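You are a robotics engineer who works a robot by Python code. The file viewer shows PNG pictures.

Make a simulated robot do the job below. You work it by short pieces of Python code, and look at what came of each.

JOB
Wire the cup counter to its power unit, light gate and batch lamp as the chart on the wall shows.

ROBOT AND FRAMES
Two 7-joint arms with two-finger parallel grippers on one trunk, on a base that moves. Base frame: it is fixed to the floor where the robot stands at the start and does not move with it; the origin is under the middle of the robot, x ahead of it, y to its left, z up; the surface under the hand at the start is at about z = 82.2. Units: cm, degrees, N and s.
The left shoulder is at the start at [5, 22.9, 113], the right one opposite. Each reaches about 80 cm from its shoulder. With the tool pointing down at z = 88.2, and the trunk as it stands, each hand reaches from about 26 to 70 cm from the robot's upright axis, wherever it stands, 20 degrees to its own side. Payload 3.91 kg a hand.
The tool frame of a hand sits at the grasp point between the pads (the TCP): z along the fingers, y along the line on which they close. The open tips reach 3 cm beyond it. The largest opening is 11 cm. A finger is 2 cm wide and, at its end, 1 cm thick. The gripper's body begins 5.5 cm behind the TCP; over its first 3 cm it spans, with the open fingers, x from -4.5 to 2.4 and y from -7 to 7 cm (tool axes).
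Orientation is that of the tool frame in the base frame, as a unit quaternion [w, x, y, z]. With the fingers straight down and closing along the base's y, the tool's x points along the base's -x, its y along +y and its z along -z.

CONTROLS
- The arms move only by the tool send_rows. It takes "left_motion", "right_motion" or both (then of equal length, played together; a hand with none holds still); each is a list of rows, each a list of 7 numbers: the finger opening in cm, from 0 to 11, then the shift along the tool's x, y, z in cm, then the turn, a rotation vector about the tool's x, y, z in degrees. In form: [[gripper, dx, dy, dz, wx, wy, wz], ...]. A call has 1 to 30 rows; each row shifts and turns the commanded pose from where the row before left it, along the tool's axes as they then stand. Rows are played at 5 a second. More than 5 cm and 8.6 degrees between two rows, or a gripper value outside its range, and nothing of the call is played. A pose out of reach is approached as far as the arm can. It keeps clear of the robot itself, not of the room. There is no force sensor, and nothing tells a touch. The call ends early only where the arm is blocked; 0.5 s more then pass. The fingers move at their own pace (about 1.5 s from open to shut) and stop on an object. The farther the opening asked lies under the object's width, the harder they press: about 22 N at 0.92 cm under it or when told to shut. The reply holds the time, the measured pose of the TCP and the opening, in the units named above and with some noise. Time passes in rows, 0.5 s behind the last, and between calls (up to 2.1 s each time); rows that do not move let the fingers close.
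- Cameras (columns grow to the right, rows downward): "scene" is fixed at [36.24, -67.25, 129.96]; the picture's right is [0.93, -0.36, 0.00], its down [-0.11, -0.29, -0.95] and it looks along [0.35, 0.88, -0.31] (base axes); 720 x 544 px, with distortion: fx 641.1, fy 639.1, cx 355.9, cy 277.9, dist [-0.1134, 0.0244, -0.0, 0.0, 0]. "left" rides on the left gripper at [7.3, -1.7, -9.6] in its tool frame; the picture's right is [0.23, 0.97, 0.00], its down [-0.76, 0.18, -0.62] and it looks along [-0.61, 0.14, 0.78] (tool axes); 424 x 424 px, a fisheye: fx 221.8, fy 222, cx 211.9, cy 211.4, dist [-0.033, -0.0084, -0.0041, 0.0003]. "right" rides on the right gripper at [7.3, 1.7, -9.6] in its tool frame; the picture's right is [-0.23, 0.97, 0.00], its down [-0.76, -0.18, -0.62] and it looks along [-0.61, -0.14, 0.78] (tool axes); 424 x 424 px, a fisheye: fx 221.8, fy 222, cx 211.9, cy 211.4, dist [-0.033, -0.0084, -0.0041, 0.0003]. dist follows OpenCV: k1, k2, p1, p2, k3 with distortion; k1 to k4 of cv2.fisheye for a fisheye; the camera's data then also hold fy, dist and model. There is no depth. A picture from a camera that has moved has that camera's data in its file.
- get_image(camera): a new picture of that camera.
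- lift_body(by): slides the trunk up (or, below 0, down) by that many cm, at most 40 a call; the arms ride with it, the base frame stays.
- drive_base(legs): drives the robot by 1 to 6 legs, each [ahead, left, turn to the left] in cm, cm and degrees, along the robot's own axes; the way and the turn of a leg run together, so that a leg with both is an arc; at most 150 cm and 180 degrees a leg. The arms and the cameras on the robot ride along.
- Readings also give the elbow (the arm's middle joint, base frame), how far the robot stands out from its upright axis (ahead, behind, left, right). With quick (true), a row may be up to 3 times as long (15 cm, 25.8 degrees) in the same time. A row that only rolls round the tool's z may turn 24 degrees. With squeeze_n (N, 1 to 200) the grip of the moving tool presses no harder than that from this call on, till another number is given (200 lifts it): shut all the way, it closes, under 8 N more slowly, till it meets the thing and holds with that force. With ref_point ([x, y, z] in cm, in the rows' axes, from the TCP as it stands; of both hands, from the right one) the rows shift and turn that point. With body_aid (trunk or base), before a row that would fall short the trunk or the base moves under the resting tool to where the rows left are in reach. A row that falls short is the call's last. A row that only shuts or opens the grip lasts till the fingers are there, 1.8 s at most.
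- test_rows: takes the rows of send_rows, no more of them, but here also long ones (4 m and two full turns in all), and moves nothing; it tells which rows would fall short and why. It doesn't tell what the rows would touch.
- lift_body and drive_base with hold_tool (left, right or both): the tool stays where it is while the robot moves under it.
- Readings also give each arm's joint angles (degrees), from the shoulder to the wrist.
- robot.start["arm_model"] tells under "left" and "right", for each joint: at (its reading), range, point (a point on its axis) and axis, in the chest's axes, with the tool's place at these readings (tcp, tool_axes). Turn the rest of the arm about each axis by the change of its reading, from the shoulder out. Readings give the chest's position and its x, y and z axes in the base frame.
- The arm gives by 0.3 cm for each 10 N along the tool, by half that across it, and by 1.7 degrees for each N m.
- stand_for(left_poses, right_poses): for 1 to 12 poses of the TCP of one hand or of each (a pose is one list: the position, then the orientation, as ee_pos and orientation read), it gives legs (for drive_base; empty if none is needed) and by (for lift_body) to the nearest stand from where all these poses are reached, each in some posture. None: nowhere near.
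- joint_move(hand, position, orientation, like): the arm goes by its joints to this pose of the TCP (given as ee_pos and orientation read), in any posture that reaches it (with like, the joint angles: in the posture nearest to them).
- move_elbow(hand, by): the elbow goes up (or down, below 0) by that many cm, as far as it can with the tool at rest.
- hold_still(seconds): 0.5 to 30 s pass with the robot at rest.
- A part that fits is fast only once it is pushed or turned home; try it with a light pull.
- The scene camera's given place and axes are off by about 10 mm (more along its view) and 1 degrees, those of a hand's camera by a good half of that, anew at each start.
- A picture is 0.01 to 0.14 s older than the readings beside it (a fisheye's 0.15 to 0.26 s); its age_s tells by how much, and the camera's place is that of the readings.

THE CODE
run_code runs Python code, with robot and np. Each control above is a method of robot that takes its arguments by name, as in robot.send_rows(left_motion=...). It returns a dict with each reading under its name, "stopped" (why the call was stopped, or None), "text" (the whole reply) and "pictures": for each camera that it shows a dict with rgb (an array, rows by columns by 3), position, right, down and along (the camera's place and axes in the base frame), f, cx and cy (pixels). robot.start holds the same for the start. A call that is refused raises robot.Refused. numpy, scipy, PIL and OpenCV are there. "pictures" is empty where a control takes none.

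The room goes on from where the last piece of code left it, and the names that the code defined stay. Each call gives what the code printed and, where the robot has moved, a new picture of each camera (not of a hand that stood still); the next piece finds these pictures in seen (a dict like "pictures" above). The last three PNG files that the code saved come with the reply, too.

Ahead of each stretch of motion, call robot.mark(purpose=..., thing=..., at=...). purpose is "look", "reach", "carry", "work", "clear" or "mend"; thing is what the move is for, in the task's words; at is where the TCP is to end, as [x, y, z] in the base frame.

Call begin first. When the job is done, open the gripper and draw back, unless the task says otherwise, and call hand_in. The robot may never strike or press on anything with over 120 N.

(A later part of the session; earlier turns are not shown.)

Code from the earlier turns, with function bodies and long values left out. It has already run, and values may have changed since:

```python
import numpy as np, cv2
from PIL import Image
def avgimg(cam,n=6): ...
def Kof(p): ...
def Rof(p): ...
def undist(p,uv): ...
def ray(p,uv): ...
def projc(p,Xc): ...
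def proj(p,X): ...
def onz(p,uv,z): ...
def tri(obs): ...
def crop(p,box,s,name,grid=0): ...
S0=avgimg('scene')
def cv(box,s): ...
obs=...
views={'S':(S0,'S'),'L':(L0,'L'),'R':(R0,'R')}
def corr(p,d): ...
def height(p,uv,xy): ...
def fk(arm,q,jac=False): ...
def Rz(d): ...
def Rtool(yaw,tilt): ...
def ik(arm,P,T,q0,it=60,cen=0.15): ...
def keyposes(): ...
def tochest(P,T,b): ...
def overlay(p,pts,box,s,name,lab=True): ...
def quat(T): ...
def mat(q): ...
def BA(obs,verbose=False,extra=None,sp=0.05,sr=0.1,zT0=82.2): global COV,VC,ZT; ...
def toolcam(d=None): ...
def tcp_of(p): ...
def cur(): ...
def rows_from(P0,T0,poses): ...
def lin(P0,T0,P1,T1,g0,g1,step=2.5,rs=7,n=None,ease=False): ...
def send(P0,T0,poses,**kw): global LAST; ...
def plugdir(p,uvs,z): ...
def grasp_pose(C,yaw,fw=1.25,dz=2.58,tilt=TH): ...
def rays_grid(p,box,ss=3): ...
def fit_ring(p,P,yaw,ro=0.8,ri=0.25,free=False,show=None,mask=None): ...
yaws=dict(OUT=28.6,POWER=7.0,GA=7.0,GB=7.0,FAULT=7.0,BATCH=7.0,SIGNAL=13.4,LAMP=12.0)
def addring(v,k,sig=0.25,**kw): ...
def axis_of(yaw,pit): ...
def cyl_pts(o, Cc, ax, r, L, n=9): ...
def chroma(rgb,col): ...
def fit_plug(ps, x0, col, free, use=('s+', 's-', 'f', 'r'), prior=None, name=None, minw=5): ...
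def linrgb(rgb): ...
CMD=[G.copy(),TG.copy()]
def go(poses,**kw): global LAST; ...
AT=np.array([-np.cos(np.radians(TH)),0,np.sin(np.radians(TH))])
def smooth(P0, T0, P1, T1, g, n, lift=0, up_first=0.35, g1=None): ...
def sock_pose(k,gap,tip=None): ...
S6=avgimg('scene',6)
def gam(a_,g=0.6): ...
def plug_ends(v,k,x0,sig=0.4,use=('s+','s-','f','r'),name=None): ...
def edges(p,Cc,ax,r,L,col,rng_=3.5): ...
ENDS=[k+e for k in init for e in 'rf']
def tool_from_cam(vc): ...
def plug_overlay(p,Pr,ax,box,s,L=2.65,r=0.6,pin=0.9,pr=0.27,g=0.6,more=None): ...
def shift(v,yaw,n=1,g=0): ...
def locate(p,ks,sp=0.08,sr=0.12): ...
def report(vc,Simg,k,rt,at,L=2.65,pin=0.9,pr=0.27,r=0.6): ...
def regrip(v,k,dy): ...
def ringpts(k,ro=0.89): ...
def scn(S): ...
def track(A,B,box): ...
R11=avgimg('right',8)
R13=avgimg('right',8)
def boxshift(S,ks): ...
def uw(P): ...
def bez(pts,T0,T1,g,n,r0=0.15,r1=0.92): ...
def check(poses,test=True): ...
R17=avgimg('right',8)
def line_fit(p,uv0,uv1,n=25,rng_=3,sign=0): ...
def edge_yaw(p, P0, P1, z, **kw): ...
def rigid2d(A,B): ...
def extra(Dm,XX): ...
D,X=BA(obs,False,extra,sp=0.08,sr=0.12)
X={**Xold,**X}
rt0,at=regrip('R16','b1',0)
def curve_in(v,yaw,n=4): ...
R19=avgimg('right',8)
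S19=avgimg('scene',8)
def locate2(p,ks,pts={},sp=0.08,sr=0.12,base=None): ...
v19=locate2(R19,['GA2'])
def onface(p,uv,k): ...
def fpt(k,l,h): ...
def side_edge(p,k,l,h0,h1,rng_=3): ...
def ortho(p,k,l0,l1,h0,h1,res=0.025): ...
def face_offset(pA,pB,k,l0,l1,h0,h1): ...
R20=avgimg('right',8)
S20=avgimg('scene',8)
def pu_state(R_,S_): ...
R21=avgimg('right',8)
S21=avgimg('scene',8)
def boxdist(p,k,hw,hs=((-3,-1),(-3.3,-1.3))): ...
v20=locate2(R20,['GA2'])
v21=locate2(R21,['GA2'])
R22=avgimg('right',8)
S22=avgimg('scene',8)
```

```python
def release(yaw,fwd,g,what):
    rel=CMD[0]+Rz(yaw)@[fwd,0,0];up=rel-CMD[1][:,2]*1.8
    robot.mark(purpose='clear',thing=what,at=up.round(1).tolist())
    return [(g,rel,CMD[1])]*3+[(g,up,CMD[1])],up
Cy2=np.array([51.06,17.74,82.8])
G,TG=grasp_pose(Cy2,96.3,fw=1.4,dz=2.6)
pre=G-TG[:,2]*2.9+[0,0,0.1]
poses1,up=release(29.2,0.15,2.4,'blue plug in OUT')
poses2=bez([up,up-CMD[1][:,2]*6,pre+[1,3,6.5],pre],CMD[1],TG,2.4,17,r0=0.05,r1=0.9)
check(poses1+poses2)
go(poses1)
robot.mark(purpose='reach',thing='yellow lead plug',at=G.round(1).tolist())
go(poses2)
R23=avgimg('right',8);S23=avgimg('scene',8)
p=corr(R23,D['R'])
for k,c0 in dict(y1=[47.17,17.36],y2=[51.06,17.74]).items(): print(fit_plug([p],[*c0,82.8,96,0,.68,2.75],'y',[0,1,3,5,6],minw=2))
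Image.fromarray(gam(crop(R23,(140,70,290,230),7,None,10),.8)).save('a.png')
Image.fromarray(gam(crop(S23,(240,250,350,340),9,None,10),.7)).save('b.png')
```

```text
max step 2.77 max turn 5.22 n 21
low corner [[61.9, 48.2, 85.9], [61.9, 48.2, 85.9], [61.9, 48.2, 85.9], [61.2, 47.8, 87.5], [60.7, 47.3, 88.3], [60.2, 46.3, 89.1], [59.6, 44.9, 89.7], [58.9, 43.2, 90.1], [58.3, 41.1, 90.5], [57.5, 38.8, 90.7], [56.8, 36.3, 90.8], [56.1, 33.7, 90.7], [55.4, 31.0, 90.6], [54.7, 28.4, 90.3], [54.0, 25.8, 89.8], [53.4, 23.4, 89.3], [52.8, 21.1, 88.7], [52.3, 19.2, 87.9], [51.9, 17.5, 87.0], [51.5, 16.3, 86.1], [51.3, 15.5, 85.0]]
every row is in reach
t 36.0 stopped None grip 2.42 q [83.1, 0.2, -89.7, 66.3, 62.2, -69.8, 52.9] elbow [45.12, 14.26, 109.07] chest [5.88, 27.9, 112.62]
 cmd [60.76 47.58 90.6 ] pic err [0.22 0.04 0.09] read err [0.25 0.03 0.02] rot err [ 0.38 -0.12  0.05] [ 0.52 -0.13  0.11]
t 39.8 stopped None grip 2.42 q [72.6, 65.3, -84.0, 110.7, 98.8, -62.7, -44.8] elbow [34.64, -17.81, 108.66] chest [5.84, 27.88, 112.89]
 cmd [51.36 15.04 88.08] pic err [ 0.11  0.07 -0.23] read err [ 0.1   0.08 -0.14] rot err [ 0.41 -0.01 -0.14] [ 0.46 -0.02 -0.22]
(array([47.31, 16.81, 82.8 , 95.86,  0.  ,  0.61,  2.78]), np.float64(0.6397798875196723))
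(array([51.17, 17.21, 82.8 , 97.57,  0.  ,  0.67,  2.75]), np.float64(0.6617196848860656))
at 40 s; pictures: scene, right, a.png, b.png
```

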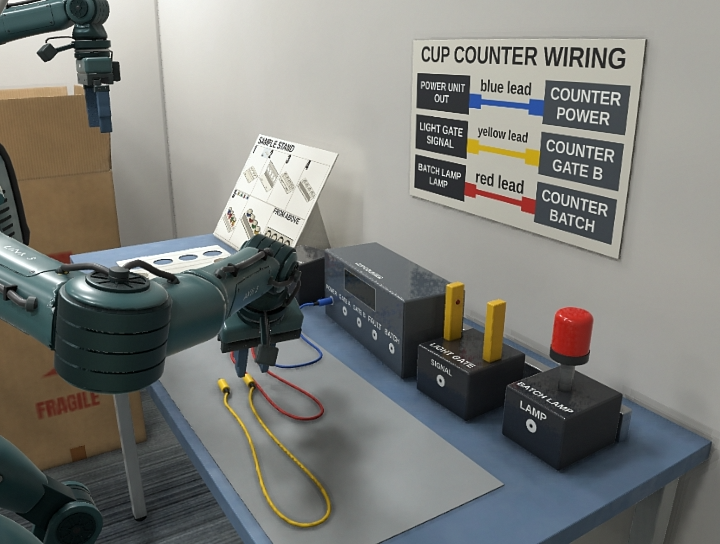

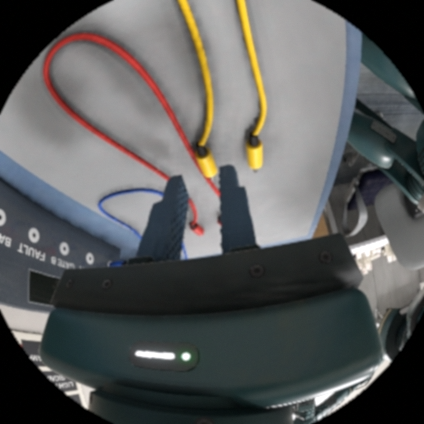

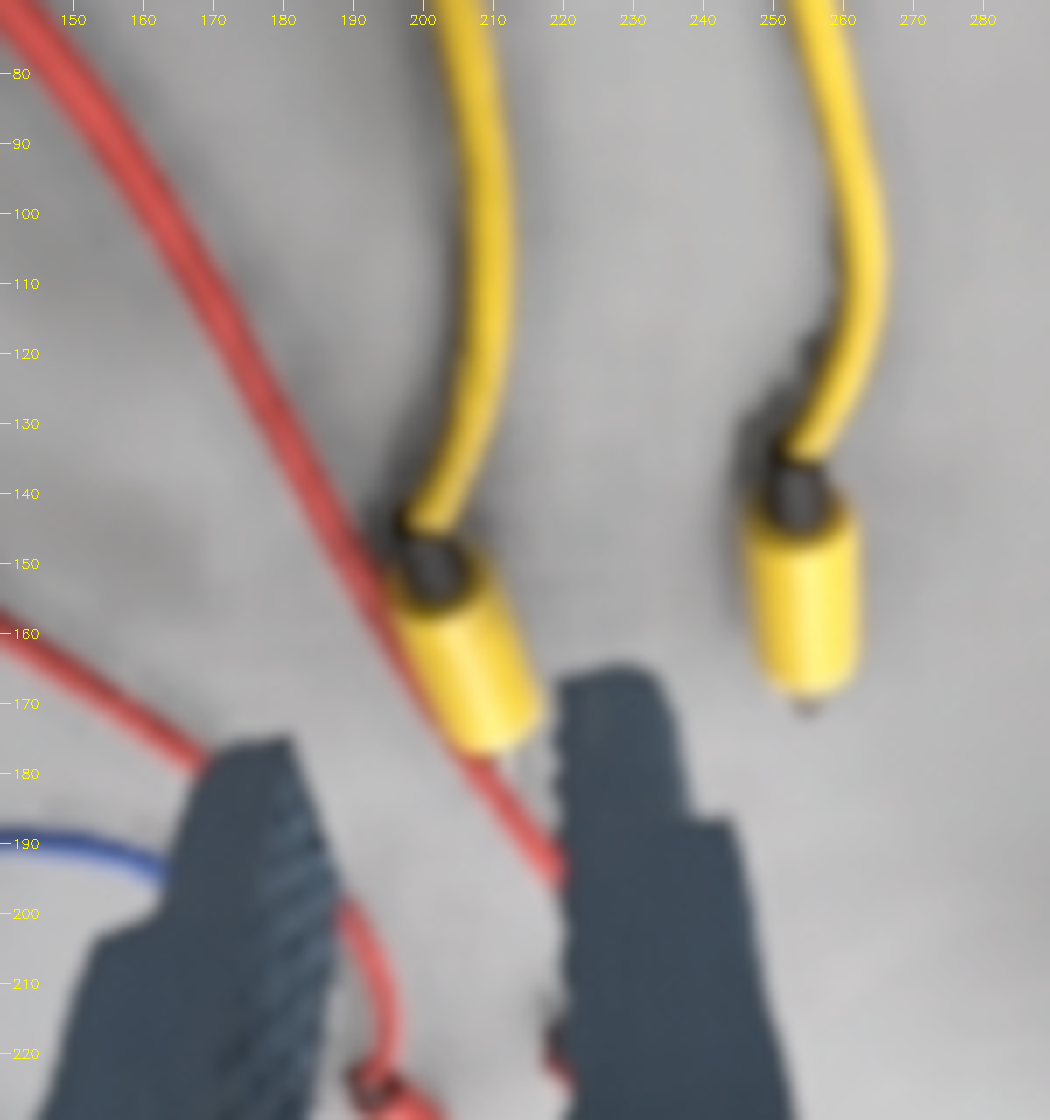

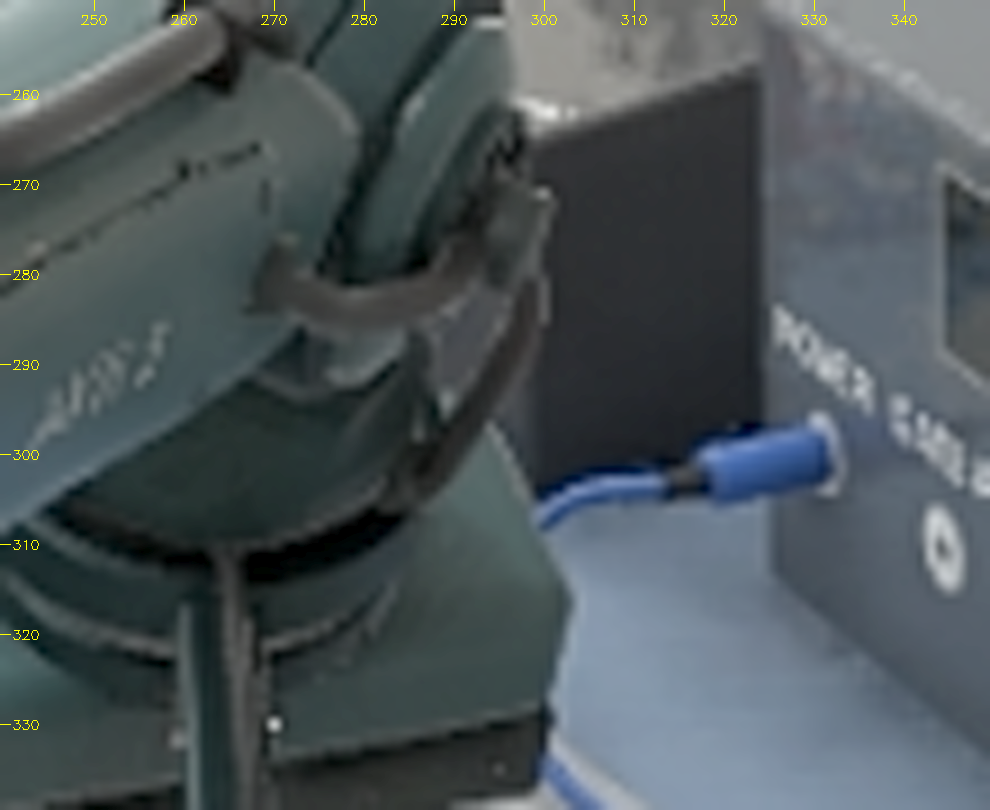

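```python
views['R23']=(R23,'R');VC['R23']=corr(R23,D['R'])
for k in ['GA2','GB2','FAULT2']: addring('R23',k,0.3)
Xold=dict(X);D,X=BA(obs,False,extra,sp=0.08,sr=0.12);X={**Xold,**X}
print(tool_from_cam(VC['R23'])[0]-CMD[0])
ims=[]
for k,c0 in dict(y1=[47.25,17.1],y2=[51.1,17.5]).items():
    x,e=fit_plug([VC['R23']],[*c0,82.7,96,0,.63,2.7],'y',[0,1,3,5,6],minw=2,name='t.png');print(x,e);ims.append(np.array(Image.open('t.png')))
Image.fromarray(np.hstack(ims)).save('t.png')
Image.fromarray(gam(crop(R23,(185,130,275,190),13,None,10),1.3)).save('a.png')
```

```text
R23 GA2 [ 89.49 258.18] [-0.24 -0.15  1.1 ] 2.4
R23 GB2 [ 63.95 248.37] [-0.21 -0.16  1.01] 2.4
R23 FAULT2 [ 33.53 234.91] [-0.18 -0.18 -0.93] 3.0
D [[ 0.73 -0.07 -0.07 -1.68 -1.14 -0.28]
 [-0.17  0.17 -0.59 -0.55  0.63 -0.14]
 [ 0.63 -0.11 -0.64 -0.21 -0.27 -0.5 ]] sd R [0.06 0.05 0.07 0.1  0.13 0.13] zT 82.263 cost 46.5
[ 0.07  0.15 -0.11]
[47.22 17.17 82.7  95.99  0.    0.63  2.85] 0.6410045908827722
[51.16 17.6  82.7  97.73  0.    0.69  2.82] 0.6612606306686062
at 40 s; pictures: t.png, a.png
```

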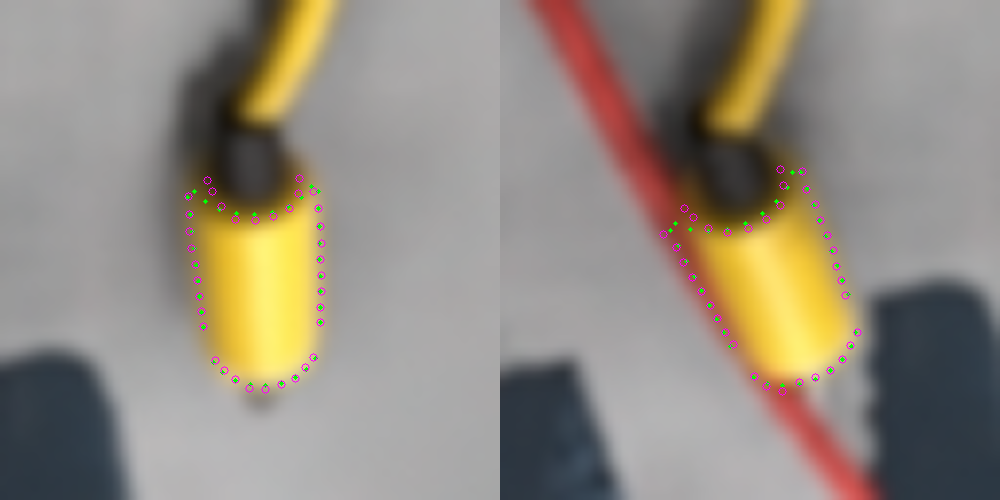

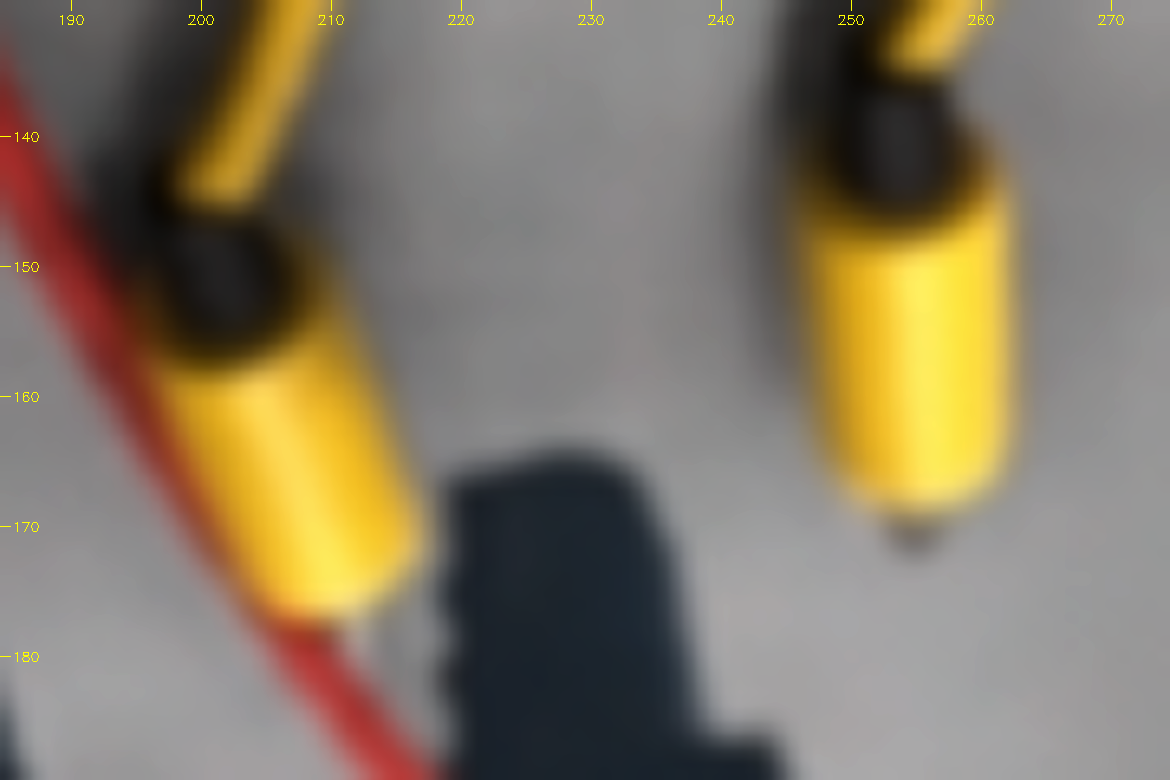

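```python
def cable_pts(p,rows,u0,col='r',hw=7):
    f=p['rgb'].astype(float);ch=f[...,0]-f[...,1]-0.0*f[...,2];out=[]
    for v in rows:
        a_=int(round(u0(v)));seg=ch[v,a_-hw:a_+hw+1];w=np.clip(seg-0.55*seg.max(),0,None);out.append((a_-hw+(w*np.arange(len(w))).sum()/w.sum(),v))
    return out
Cy2=np.array([51.12,17.72,82.7]);yy2=96.5
pts=cable_pts(VC['R23'],range(110,192,6),lambda v:171+(v-110)*0.54)
for z in (82.28,):
    print([ (Rz(yy2).T@(onz(VC['R23'],q,z)-Cy2))[:2].round(2).tolist() for q in pts])
    pts2=cable_pts(VC['R2'],range(2,50,5),lambda v:257+v*0.14,hw=4)
    print([ (Rz(yy2).T@(onz(VC['R2'],q,z)-Cy2))[:2].round(2).tolist() for q in pts2])
for k,c0 in dict(y1=[47.2,17.3],y2=[51.12,17.72]).items():
    print(fit_plug([VC['R23']],[*c0,82.7,96.3,0,.62,2.68],'y',[0,1,3],use=('f','s-','s+') if k=='y1' else ('f','s+'),minw=2),fit_plug([VC['R2']],[*c0,82.7,96.3,0,.62,2.68],'y',[0,1,3,5,6],minw=2))
```

```text
[[-5.67, -1.0], [-5.11, -0.99], [-4.53, -0.97], [-3.92, -0.95], [-3.27, -0.93], [-2.6, -0.92], [-1.89, -0.92], [-1.12, -0.87], [-0.31, -0.84], [0.57, -0.8], [1.53, -0.69], [2.58, -0.58], [3.71, -0.45], [4.98, -0.27]]
[[-1.5, -0.84], [-0.8, -0.81], [-0.11, -0.75], [0.59, -0.68], [1.28, -0.59], [1.98, -0.59], [2.69, -0.53], [3.4, -0.44], [4.11, -0.34], [4.84, -0.24]]
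(array([47.21, 17.26, 82.7 , 96.2 ,  0.  ,  0.62,  2.68]), np.float64(0.23397044116168)) (array([47.17, 17.35, 82.7 , 95.82,  0.  ,  0.72,  2.77]), np.float64(0.3247840669111739))
(array([ 51.2 ,  17.83,  82.7 , 100.08,   0.  ,   0.62,   2.68]), np.float64(0.1692696210734257)) (array([51.07, 17.74, 82.7 , 96.61,  0.  ,  0.72,  2.72]), np.float64(0.3753280227367861))
at 40 s; pictures: none, as the robot has not moved
```

```python
off=tool_from_cam(VC['R23'])[0]-CMD[0];off=0.5*off+0.5*np.array([0.1,0.08,-0.16]);print(off)
G,TG=grasp_pose(Cy2,96.5,fw=1.38,dz=2.66)
g1=G+[0,0,0.4]-off;g2=g1+Rz(96.5)@[0,1.22,0]
poses=lin(CMD[0],CMD[1],g1,TG,2.0,2.0,n=3,ease=True)+lin(g1,TG,g2,TG,1.5,1.5,n=4,ease=True)
robot.mark(purpose='reach',thing='yellow lead plug, eased off the red lead',at=(g2-[0,0,.4]).round(1).tolist())
go(poses)
R24=avgimg('right',8)
Image.fromarray(gam(crop(R24,(150,130,270,220),9,None,10),.8)).save('a.png')
```

```text
[ 0.09  0.11 -0.13]
t 41.5 stopped None grip 1.53 q [69.8, 64.6, -85.3, 113.0, 94.3, -59.1, -41.9] elbow [34.49, -17.31, 107.63] chest [5.84, 27.89, 112.89]
 cmd [49.98 16.1  85.89] pic err [ 0.04  0.13 -0.19] read err [-0.04  0.02 -0.33] rot err [ 0.15 -0.46 -0.24] [ 0.32 -0.55 -0.3 ]
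at 42 s; pictures: scene, right, a.png
```

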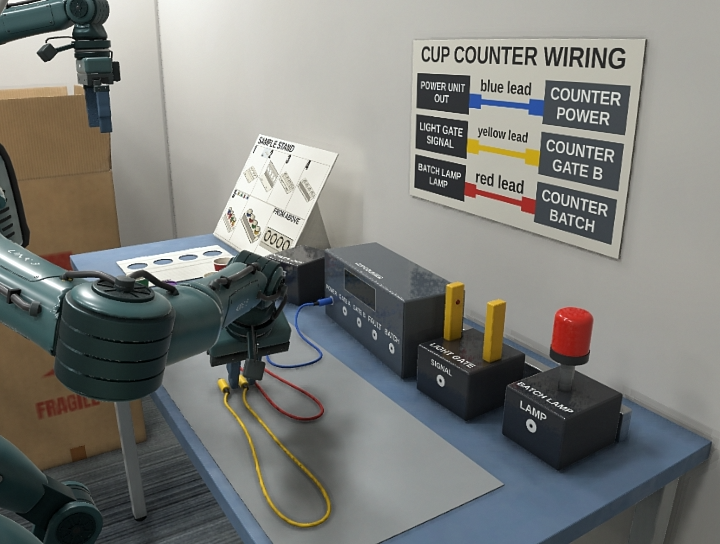

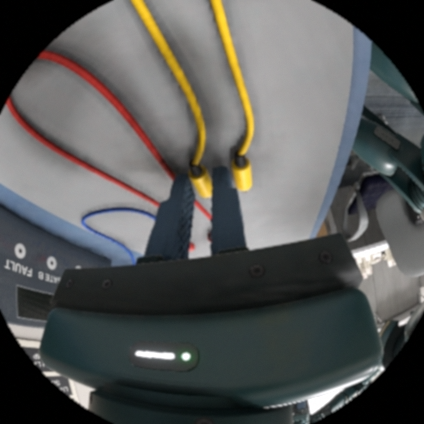

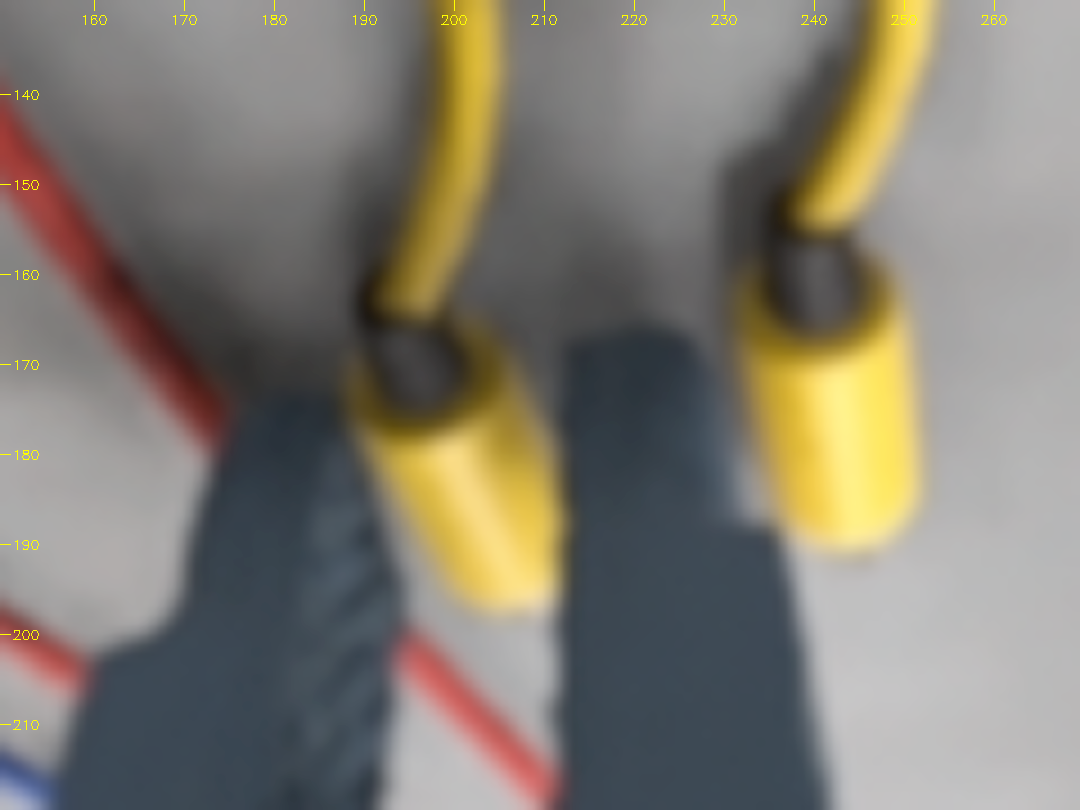

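```python
views['R24']=(R24,'R');VC['R24']=corr(R24,D['R'])
for k in ['GB2','FAULT2']: addring('R24',k,0.3)
def front_obs(v,k,c0,yaw,use,sig=0.4):
    x,e=fit_plug([VC[v]],[*c0,82.7,yaw,0,.62,2.68],k[0],[0,1],use=use,minw=2);P=x[:3]+axis_of(yaw,0)*1.34;uv=proj(VC[v],P)[0]
    obs.setdefault(k+'f',{})[v]=(uv[0],uv[1],sig);X.setdefault(k+'f',P);print(v,k,x[:3],round(e,2))
for v in ['R2','R23','R24']: front_obs(v,'y1',[47.2,17.3],96.1,('f','s-','s+'))
ENDS.append('y1f')
Xold=dict(X);D,X=BA(obs,False,extra,sp=0.08,sr=0.12);X={**Xold,**X}
P,T=tool_from_cam(VC['R24']);print(P,P-CMD[0],X['y1f'],X['b1f'],tool_from_cam(VC['R16'])[0],tool_from_cam(VC['R4'])[0])
x,e=fit_plug([VC['R24']],[50,17.6,82.7,96.5,0,.62,2.68],'y',[0,1,3],use=('f','s-','s+','r'),minw=2,name='a.png');print(x,e,Rz(96.5).T@(x[:3]-P))
x,e=fit_plug([VC['R24']],[50,17.6,82.7,96.5,0,.62,2.68],'y',[0,1],use=('f','s+'),minw=2);print(x,e,Rz(96.5).T@(x[:3]-P))
```

```text
R24 GB2 [ 51.37 262.73] [0.06 0.03 1.01] 2.4
R24 FAULT2 [ 19.79 250.55] [0.06 0.02 0.92] 2.4
R2 y1 [47.16 17.45 82.7 ] 0.67
R23 y1 [47.21 17.26 82.7 ] 0.22
R24 y1 [47.21 17.54 82.7 ] 0.46
D [[ 0.71 -0.09 -0.04 -1.69 -1.14 -0.28]
 [-0.17  0.18 -0.58 -0.55  0.63 -0.14]
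 [ 0.63 -0.11 -0.63 -0.21 -0.27 -0.5 ]] sd R [0.06 0.05 0.07 0.1  0.13 0.12] zT 82.275 cost 47.7
[50.   16.17 85.68] [ 0.02  0.07 -0.21] [47.04 18.78 82.68] [56.68 34.72 82.69] [57.24 31.98 85.41] [60.91 32.85 85.32]
[50.05 17.75 82.7  97.29  0.    0.62  2.68] 0.7931671082715996 [ 1.56 -0.23 -2.98]
[50.08 17.82 82.7  96.5   0.    0.62  2.68] 0.4295886203300958 [ 1.63 -0.27 -2.98]
at 42 s; pictures: a.png
```

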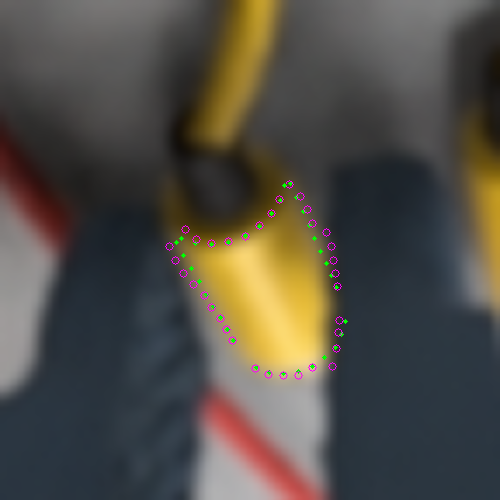

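```python
g3=CMD[0]+Rz(96.5)@[0.15,0,-0.31]
go([(1.5,g3,CMD[1]),(0,g3,CMD[1])])
R25=avgimg('right',8)
Image.fromarray(np.hstack([gam(crop(q,(165,150,250,215),8,None,10),.7) for q in (R25,R17)])).save('a.png')
for v in ['R','R1','S']:
    for a0,b0 in (('lgR','lgL'),('blR','blL')):
        e=X[b0]-X[a0]
        if v=='R1': continue
        print(v,a0,edge_yaw(VC[v],X[a0]+e*.12,X[a0]+e*.88,82.3,rng_=2))
```

```text
t 42.3 stopped None grip 1.12 q [69.5, 64.1, -85.5, 112.6, 94.0, -58.9, -41.8] elbow [34.77, -17.26, 107.76] chest [5.84, 27.89, 112.89]
 cmd [49.96 16.25 85.58] pic err [ 0.09  0.17 -0.23] read err [ 0.15  0.08 -0.19] rot err [ 0.15 -0.47 -0.3 ] [ 0.31 -0.4  -0.26]
R lgR (np.float64(103.79936184364385), np.float64(0.023262145358843616), array([75.4 ,  2.71, 82.3 ]))
R blR (np.float64(102.37427952966297), np.float64(0.022602552058417796), array([ 80.65, -11.69,  82.3 ]))
S lgR (np.float64(103.58886218351192), np.float64(0.02280392883919167), array([75.24,  2.67, 82.3 ]))
S blR (np.float64(101.95501113902671), np.float64(0.062497224734296586), array([ 80.45, -11.73,  82.3 ]))
at 42 s; pictures: scene, right, a.png
```

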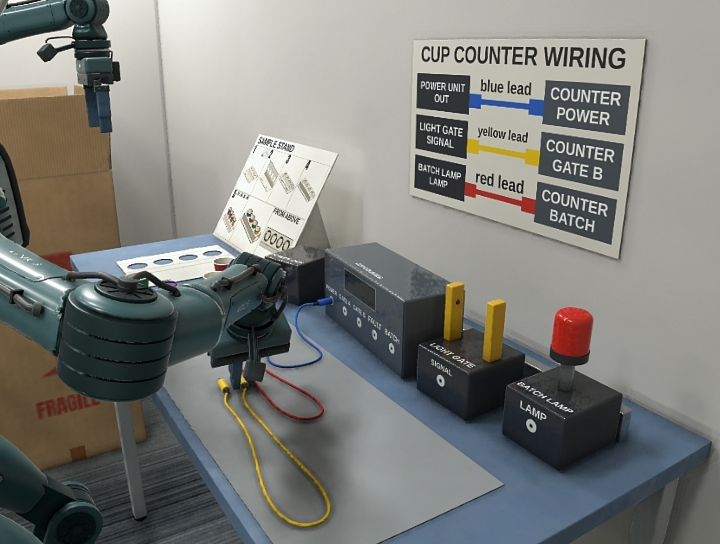

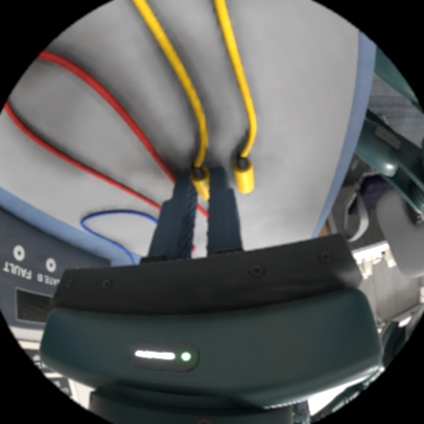

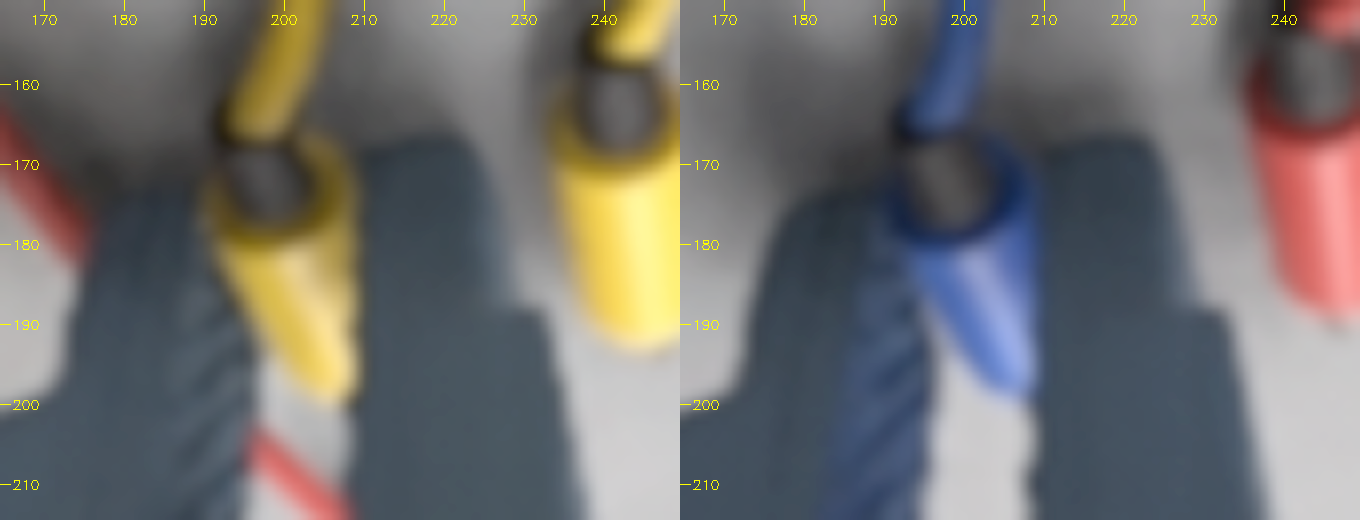

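```python
yaws['SIGNAL']=13.7;yaws['LAMP']=12.2
rt0=np.array([1.13,-0.055,2.42]);at=AT.copy();PIN=1.15
tip_t=rt0+at*(2.65+PIN)
Pa,Ta=sock_pose('SIGNAL',2.4);Pa=Pa+Rz(13.7)@[0,5.5,0.2]
P0_=CMD[0]
poses=bez([P0_,P0_+[0.5,0,9.0],Pa+[-5,3,5.0],Pa],CMD[1],Ta,0,16,r0=0.12,r1=0.95)
check(poses)
robot.mark(purpose='carry',thing='yellow lead plug to the light gate SIGNAL socket',at=sock_pose('SIGNAL',0.3)[0].round(1).tolist())
go(poses)
R26=avgimg('right',8);S26=avgimg('scene',8)
overlay(corr(R26,D['R']),{k:X[k] for k in ['SIGNAL','LAMP','BATCH2','FAULT2','GB2','lgL','lgR']},(30,110,400,280),3.3,'a.png',True)
Image.fromarray(gam(crop(S26,(350,330,470,410),9,None,10),.7)).save('b.png')
```

```text
max step 1.68 max turn 7.01 n 16
low corner [[50.1, 16.6, 84.0], [50.6, 16.4, 85.4], [51.3, 16.1, 86.5], [52.3, 15.6, 87.5], [53.4, 15.1, 88.3], [54.6, 14.4, 88.8], [56.0, 13.7, 89.2], [57.4, 12.9, 89.4], [58.9, 12.1, 89.5], [60.4, 11.2, 89.4], [61.9, 10.4, 89.1], [63.3, 9.6, 88.7], [64.7, 8.7, 88.2], [66.0, 8.0, 87.6], [67.2, 7.2, 86.8], [68.2, 6.6, 85.9]]
every row is in reach
t 46.0 stopped None grip 1.11 q [74.8, 59.5, -83.1, 93.3, 66.4, -61.2, 36.4] elbow [37.07, -15.59, 108.74] chest [5.81, 27.86, 113.28]
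 cmd [67.72  6.52 89.03] pic err [ 0.02  0.07 -0.2 ] read err [ 0.09  0.04 -0.33] rot err [ 0.35 -0.07  0.02] [ 0.42 -0.32 -0.03]
at 46 s; pictures: scene, right, a.png, b.png
```

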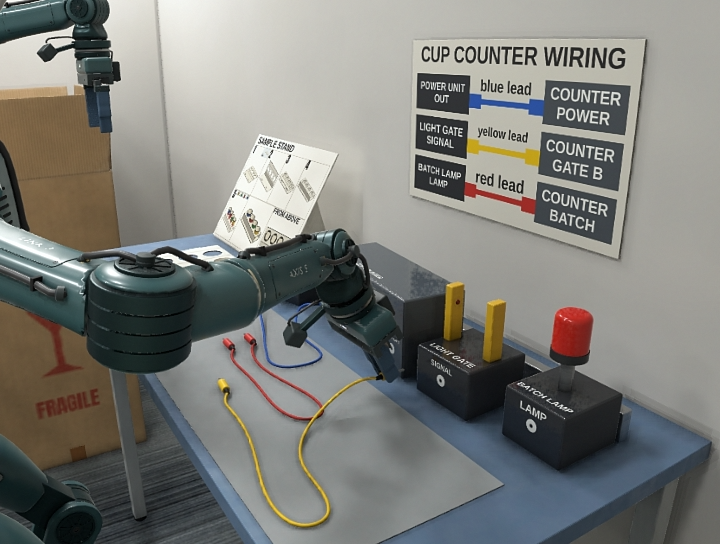

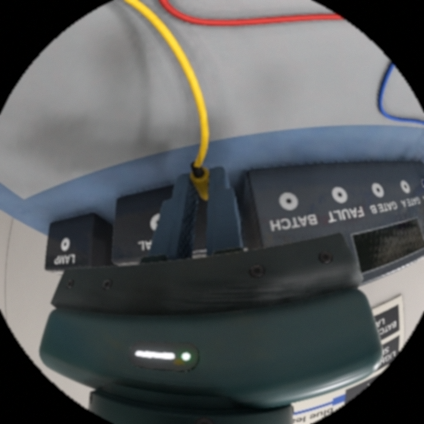

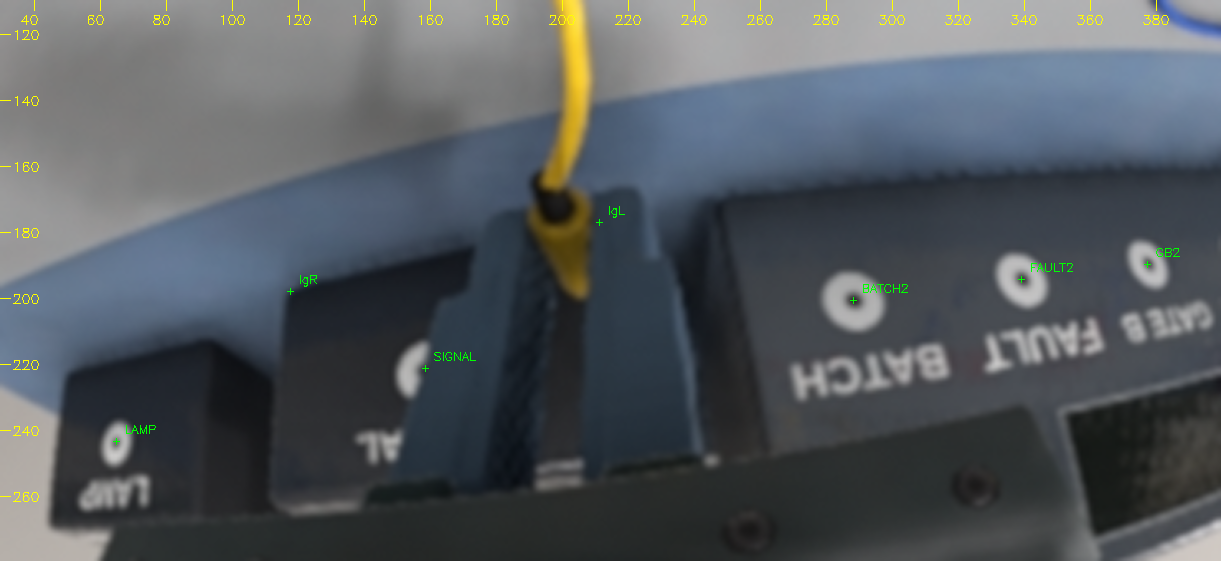

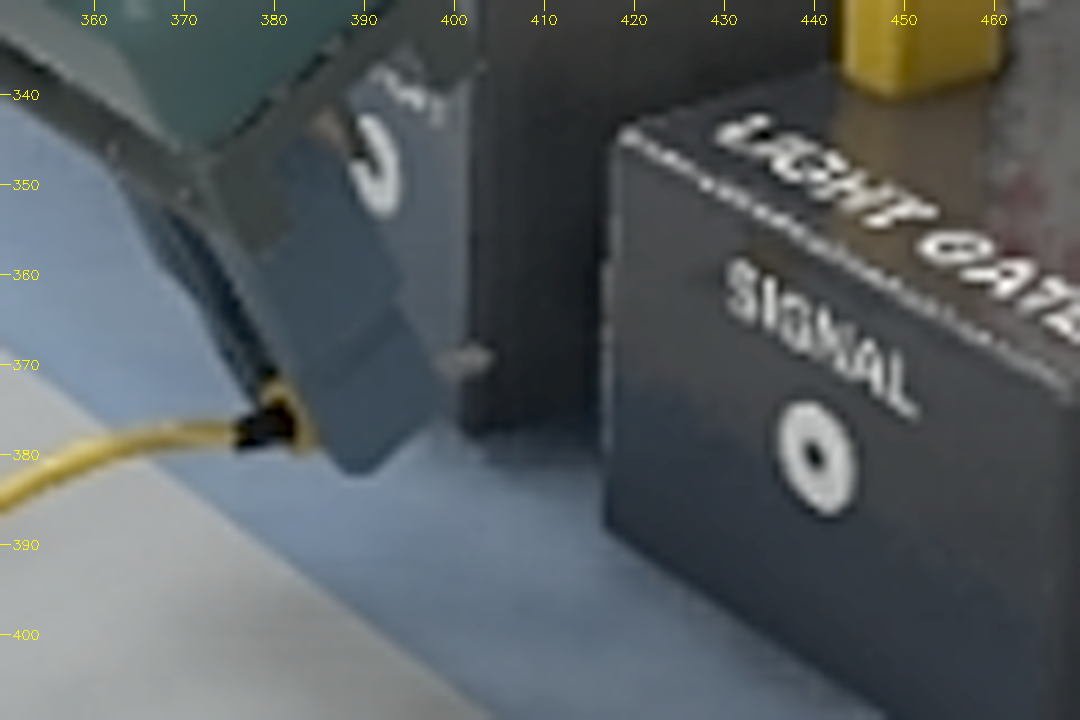

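```python
views['R26']=(R26,'R');VC['R26']=corr(R26,D['R'])
for k in ['BATCH2','FAULT2','GB2','GA2','LAMP']: addring('R26',k,0.25)
FM=np.ones((424,424));cv2.fillPoly(FM,[np.array([[175,172],[169,196],[161,200],[156,216],[150,238],[145,258],[246,258],[242,220],[236,186],[229,184],[226,163],[205,162],[190,160]])],0)
sh=[];addring('R26','SIGNAL',0.35,mask=FM,show=sh)
Xold=dict(X);D,X=BA(obs,False,extra,sp=0.08,sr=0.12);X={**Xold,**X}
print({k:np.round(proj(VC['R26'],X[k])[0]-o['R26'][:2],2) for k,o in obs.items() if 'R26' in o},X['SIGNAL'],X['LAMP'])
P,T=tool_from_cam(VC['R26']);rel=Rz(13.7).T@(P+T@(rt0+at*(2.65+PIN))-X['SIGNAL']);print(P-CMD[0],rel,Rz(13.7).T@T@at)
e=X['lgL']-X['lgR'];print(edge_yaw(VC['R26'],X['lgR']+e*.05,X['lgR']+e*.6,82.3,rng_=2))
e=X['blL']-X['blR'];print(edge_yaw(VC['R26'],X['blR']+e*.08,X['blR']+e*.9,82.3,rng_=2))
Image.fromarray(plug_overlay(VC['R26'],P+T@rt0,T@at,(135,155,225,240),10,pin=PIN,pr=.2,more=ringpts('SIGNAL'))).save('a.png')
Image.fromarray(plug_overlay(scn(S26),P+T@rt0,T@at,(368,358,412,388),20,pin=PIN,pr=.2,more=[P+T@np.array([x,-1.57,3]) for x in(-1,1)])).save('b.png')
```

```text
R26 BATCH2 [288.28 200.75] [0.01 0.04 1.01] 3.1
R26 FAULT2 [339.34 194.39] [0.03 0.04 0.97] 2.6
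R26 GB2 [377.55 189.65] [0.09 0.02 0.94] 2.5
R26 GA2 [404.94 186.42] [0.15 0.02 1.11] 3.0
R26 LAMP [ 64.79 244.1 ] [0.06 0.13 1.1 ] 4.3
R26 SIGNAL [158.17 221.91] [-0.    0.08  1.  ] 0.8
D [[ 0.68 -0.1  -0.04 -1.69 -1.13 -0.28]
 [-0.17  0.17 -0.57 -0.55  0.62 -0.13]
 [ 0.65 -0.1  -0.62 -0.19 -0.32 -0.47]] sd R [0.06 0.05 0.06 0.1  0.11 0.1 ] zT 82.279 cost 48.9
{'SIGNAL': array([ 0.02, -0.02]), 'LAMP': array([-0.03, -0.11]), 'GA2': array([-0.12, -0.04]), 'GB2': array([-0.03,  0.05]), 'FAULT2': array([ 0.05, -0.  ]), 'BATCH2': array([0.03, 0.04])} [75.13  2.6  86.17] [ 80.38 -11.73  86.16]
[ 0.04  0.06 -0.26] [-2.33  5.57 -0.06] [ 1. -0.  0.]
(np.float64(102.97660518180304), np.float64(0.02213180068571746), array([75.69,  0.85, 82.3 ]))
(np.float64(101.99284885653353), np.float64(0.03008723904993137), array([ 80.51, -11.82,  82.3 ]))
at 46 s; pictures: a.png, b.png
```

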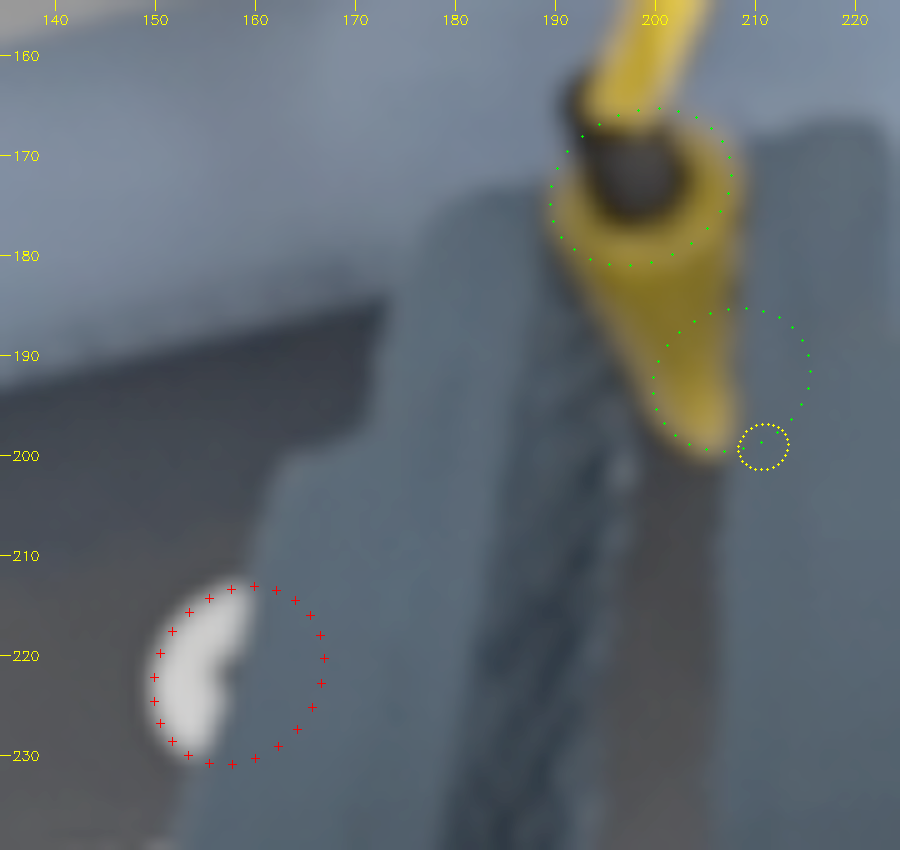

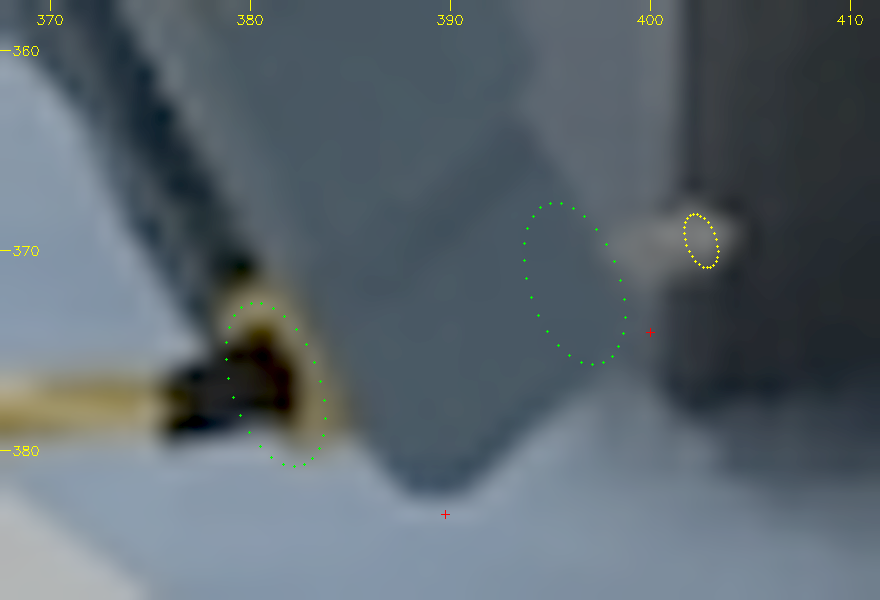

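```python
PIN=1.38
def finger_overlay(S_,vc,rt,pin,pr,s=14):
    P,T=tool_from_cam(vc);Sv=scn(S_);c0=proj(Sv,P+T@[0,0,2.8])[0].astype(int);box=(c0[0]-18,c0[1]-16,c0[0]+24,c0[1]+12)
    pts=[P+T@np.array([x,-1.57,3]) for x in np.linspace(-1,1,5)]+[P+T@np.array([x,-1.57,z]) for x in(-1,1) for z in(2.5,2,1.5,1)]
    return np.vstack([plug_overlay(Sv,P+T@rt,T@AT,box,s,pin=pin,pr=pr,more=pts),gam(crop(Sv,box,s,None))])
A=finger_overlay(S6,VC['R6'],np.array([1.16,-.06,2.36]),.93,.27);B=finger_overlay(S26,VC['R26'],rt0,PIN,.18)
Image.fromarray(np.hstack([A,B])).save('a.png')
print(proj(VC['S'],X['SIGNAL'])-obs['SIGNAL']['S'][:2],proj(VC['S'],X['BATCH2'])-obs['BATCH2']['S'][:2])
for d in np.eye(3): print(proj(VC['S'],X['SIGNAL']+Rz(13.7)@d)-proj(VC['S'],X['SIGNAL']))
```

```text
[[0.01 0.02]] [[-0.01  0.08]]
[[ 5.4  -1.97]]
[[-4.65 -2.84]]
[[ 0.34 -6.3 ]]
at 46 s; pictures: a.png
```

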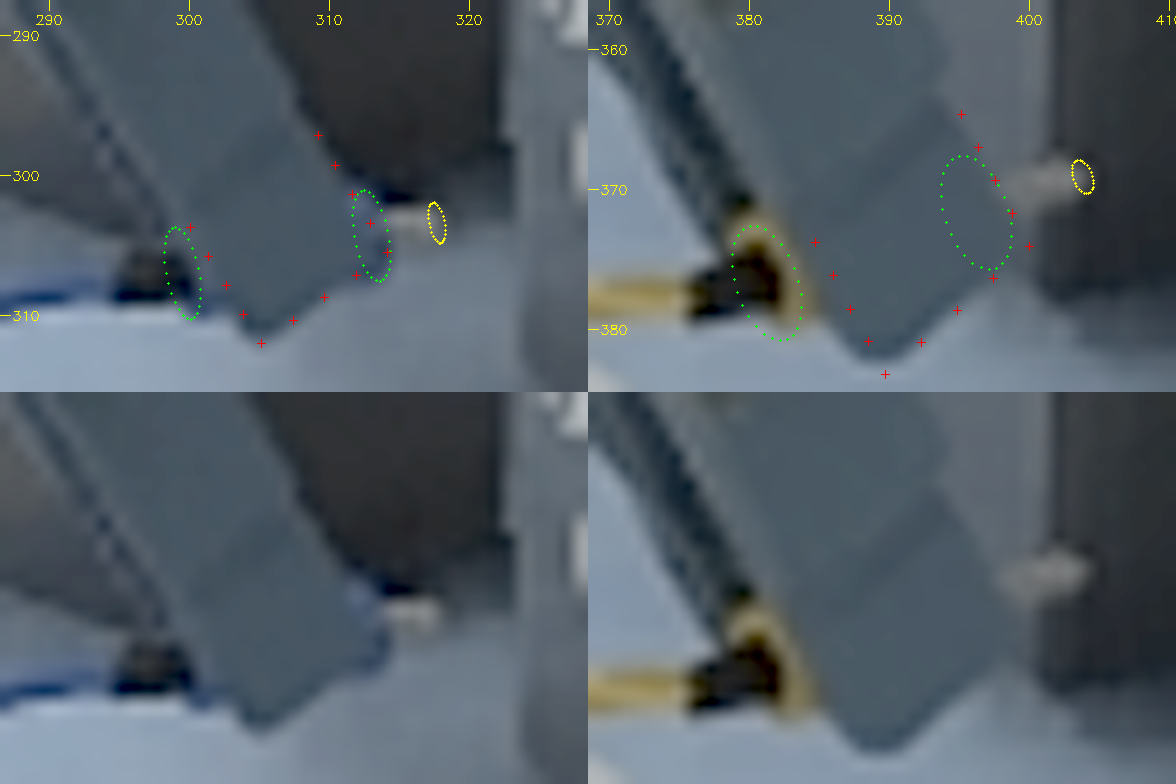

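```python
go(curve_in([1.7,-5.59,0.05],13.7,6))
R27=avgimg('right',8);S27=avgimg('scene',8)
def refit(v,R_,ks,masked=()):
    global D,X
    views[v]=(R_,'R');VC[v]=corr(R_,D['R'])
    for k in ks: addring(v,k,0.25)
    for k in masked: addring(v,k,0.35,mask=FM)
    Xold=dict(X);D,X=BA(obs,False,extra,sp=0.08,sr=0.12);X={**Xold,**X}
    print({k:np.round(proj(VC[v],X[k])[0]-o[v][:2],2) for k,o in obs.items() if v in o})
refit('R27',R27,['BATCH2','FAULT2','LAMP'])
def report2(vc,S_,k,pr=0.18):
    report(vc,S_,k,rt0,at,pin=PIN,pr=pr)
    P,T=tool_from_cam(vc)
    Image.fromarray(plug_overlay(vc,P+T@rt0,T@at,(170,160,250,240),11,pin=PIN,pr=pr,more=ringpts(k))).save('a.png')
report2(VC['R27'],S27,'SIGNAL')
```

```text
t 47.5 stopped None grip 1.11 q [76.5, 61.0, -84.0, 83.7, 73.6, -58.0, 24.1] elbow [36.61, -16.2, 109.06] chest [5.82, 27.78, 113.01]
 cmd [70.69  1.49 89.08] pic err [ 0.1  -0.09 -0.3 ] read err [-0.04 -0.2  -0.29] rot err [ 0.39 -0.09  0.08] [ 0.5  -0.31  0.11]
R27 BATCH2 [346.3  182.55] [-0.29  0.08 -0.97] 4.1
R27 FAULT2 [385.5 179.1] [-0.4   0.08  0.93] 2.9
R27 LAMP [ 85.78 234.83] [0.15 0.06 1.  ] 3.3
D [[ 0.82 -0.11 -0.09 -1.69 -1.19 -0.3 ]
 [-0.18  0.15 -0.63 -0.56  0.64 -0.17]
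 [ 0.63 -0.1  -0.66 -0.2  -0.26 -0.5 ]] sd R [0.06 0.05 0.06 0.1  0.11 0.09] zT 82.284 cost 51.5
{'LAMP': array([-0.05, -0.02]), 'FAULT2': array([ 0.06, -0.05]), 'BATCH2': array([0.04, 0.03])}
tool-cmd [-0.1  -0.06 -0.24] tip rel socket [-0.6  -0.07  0.01] axis [1. 0. 0.]
at 48 s; pictures: scene, right, b.png, a.png
```

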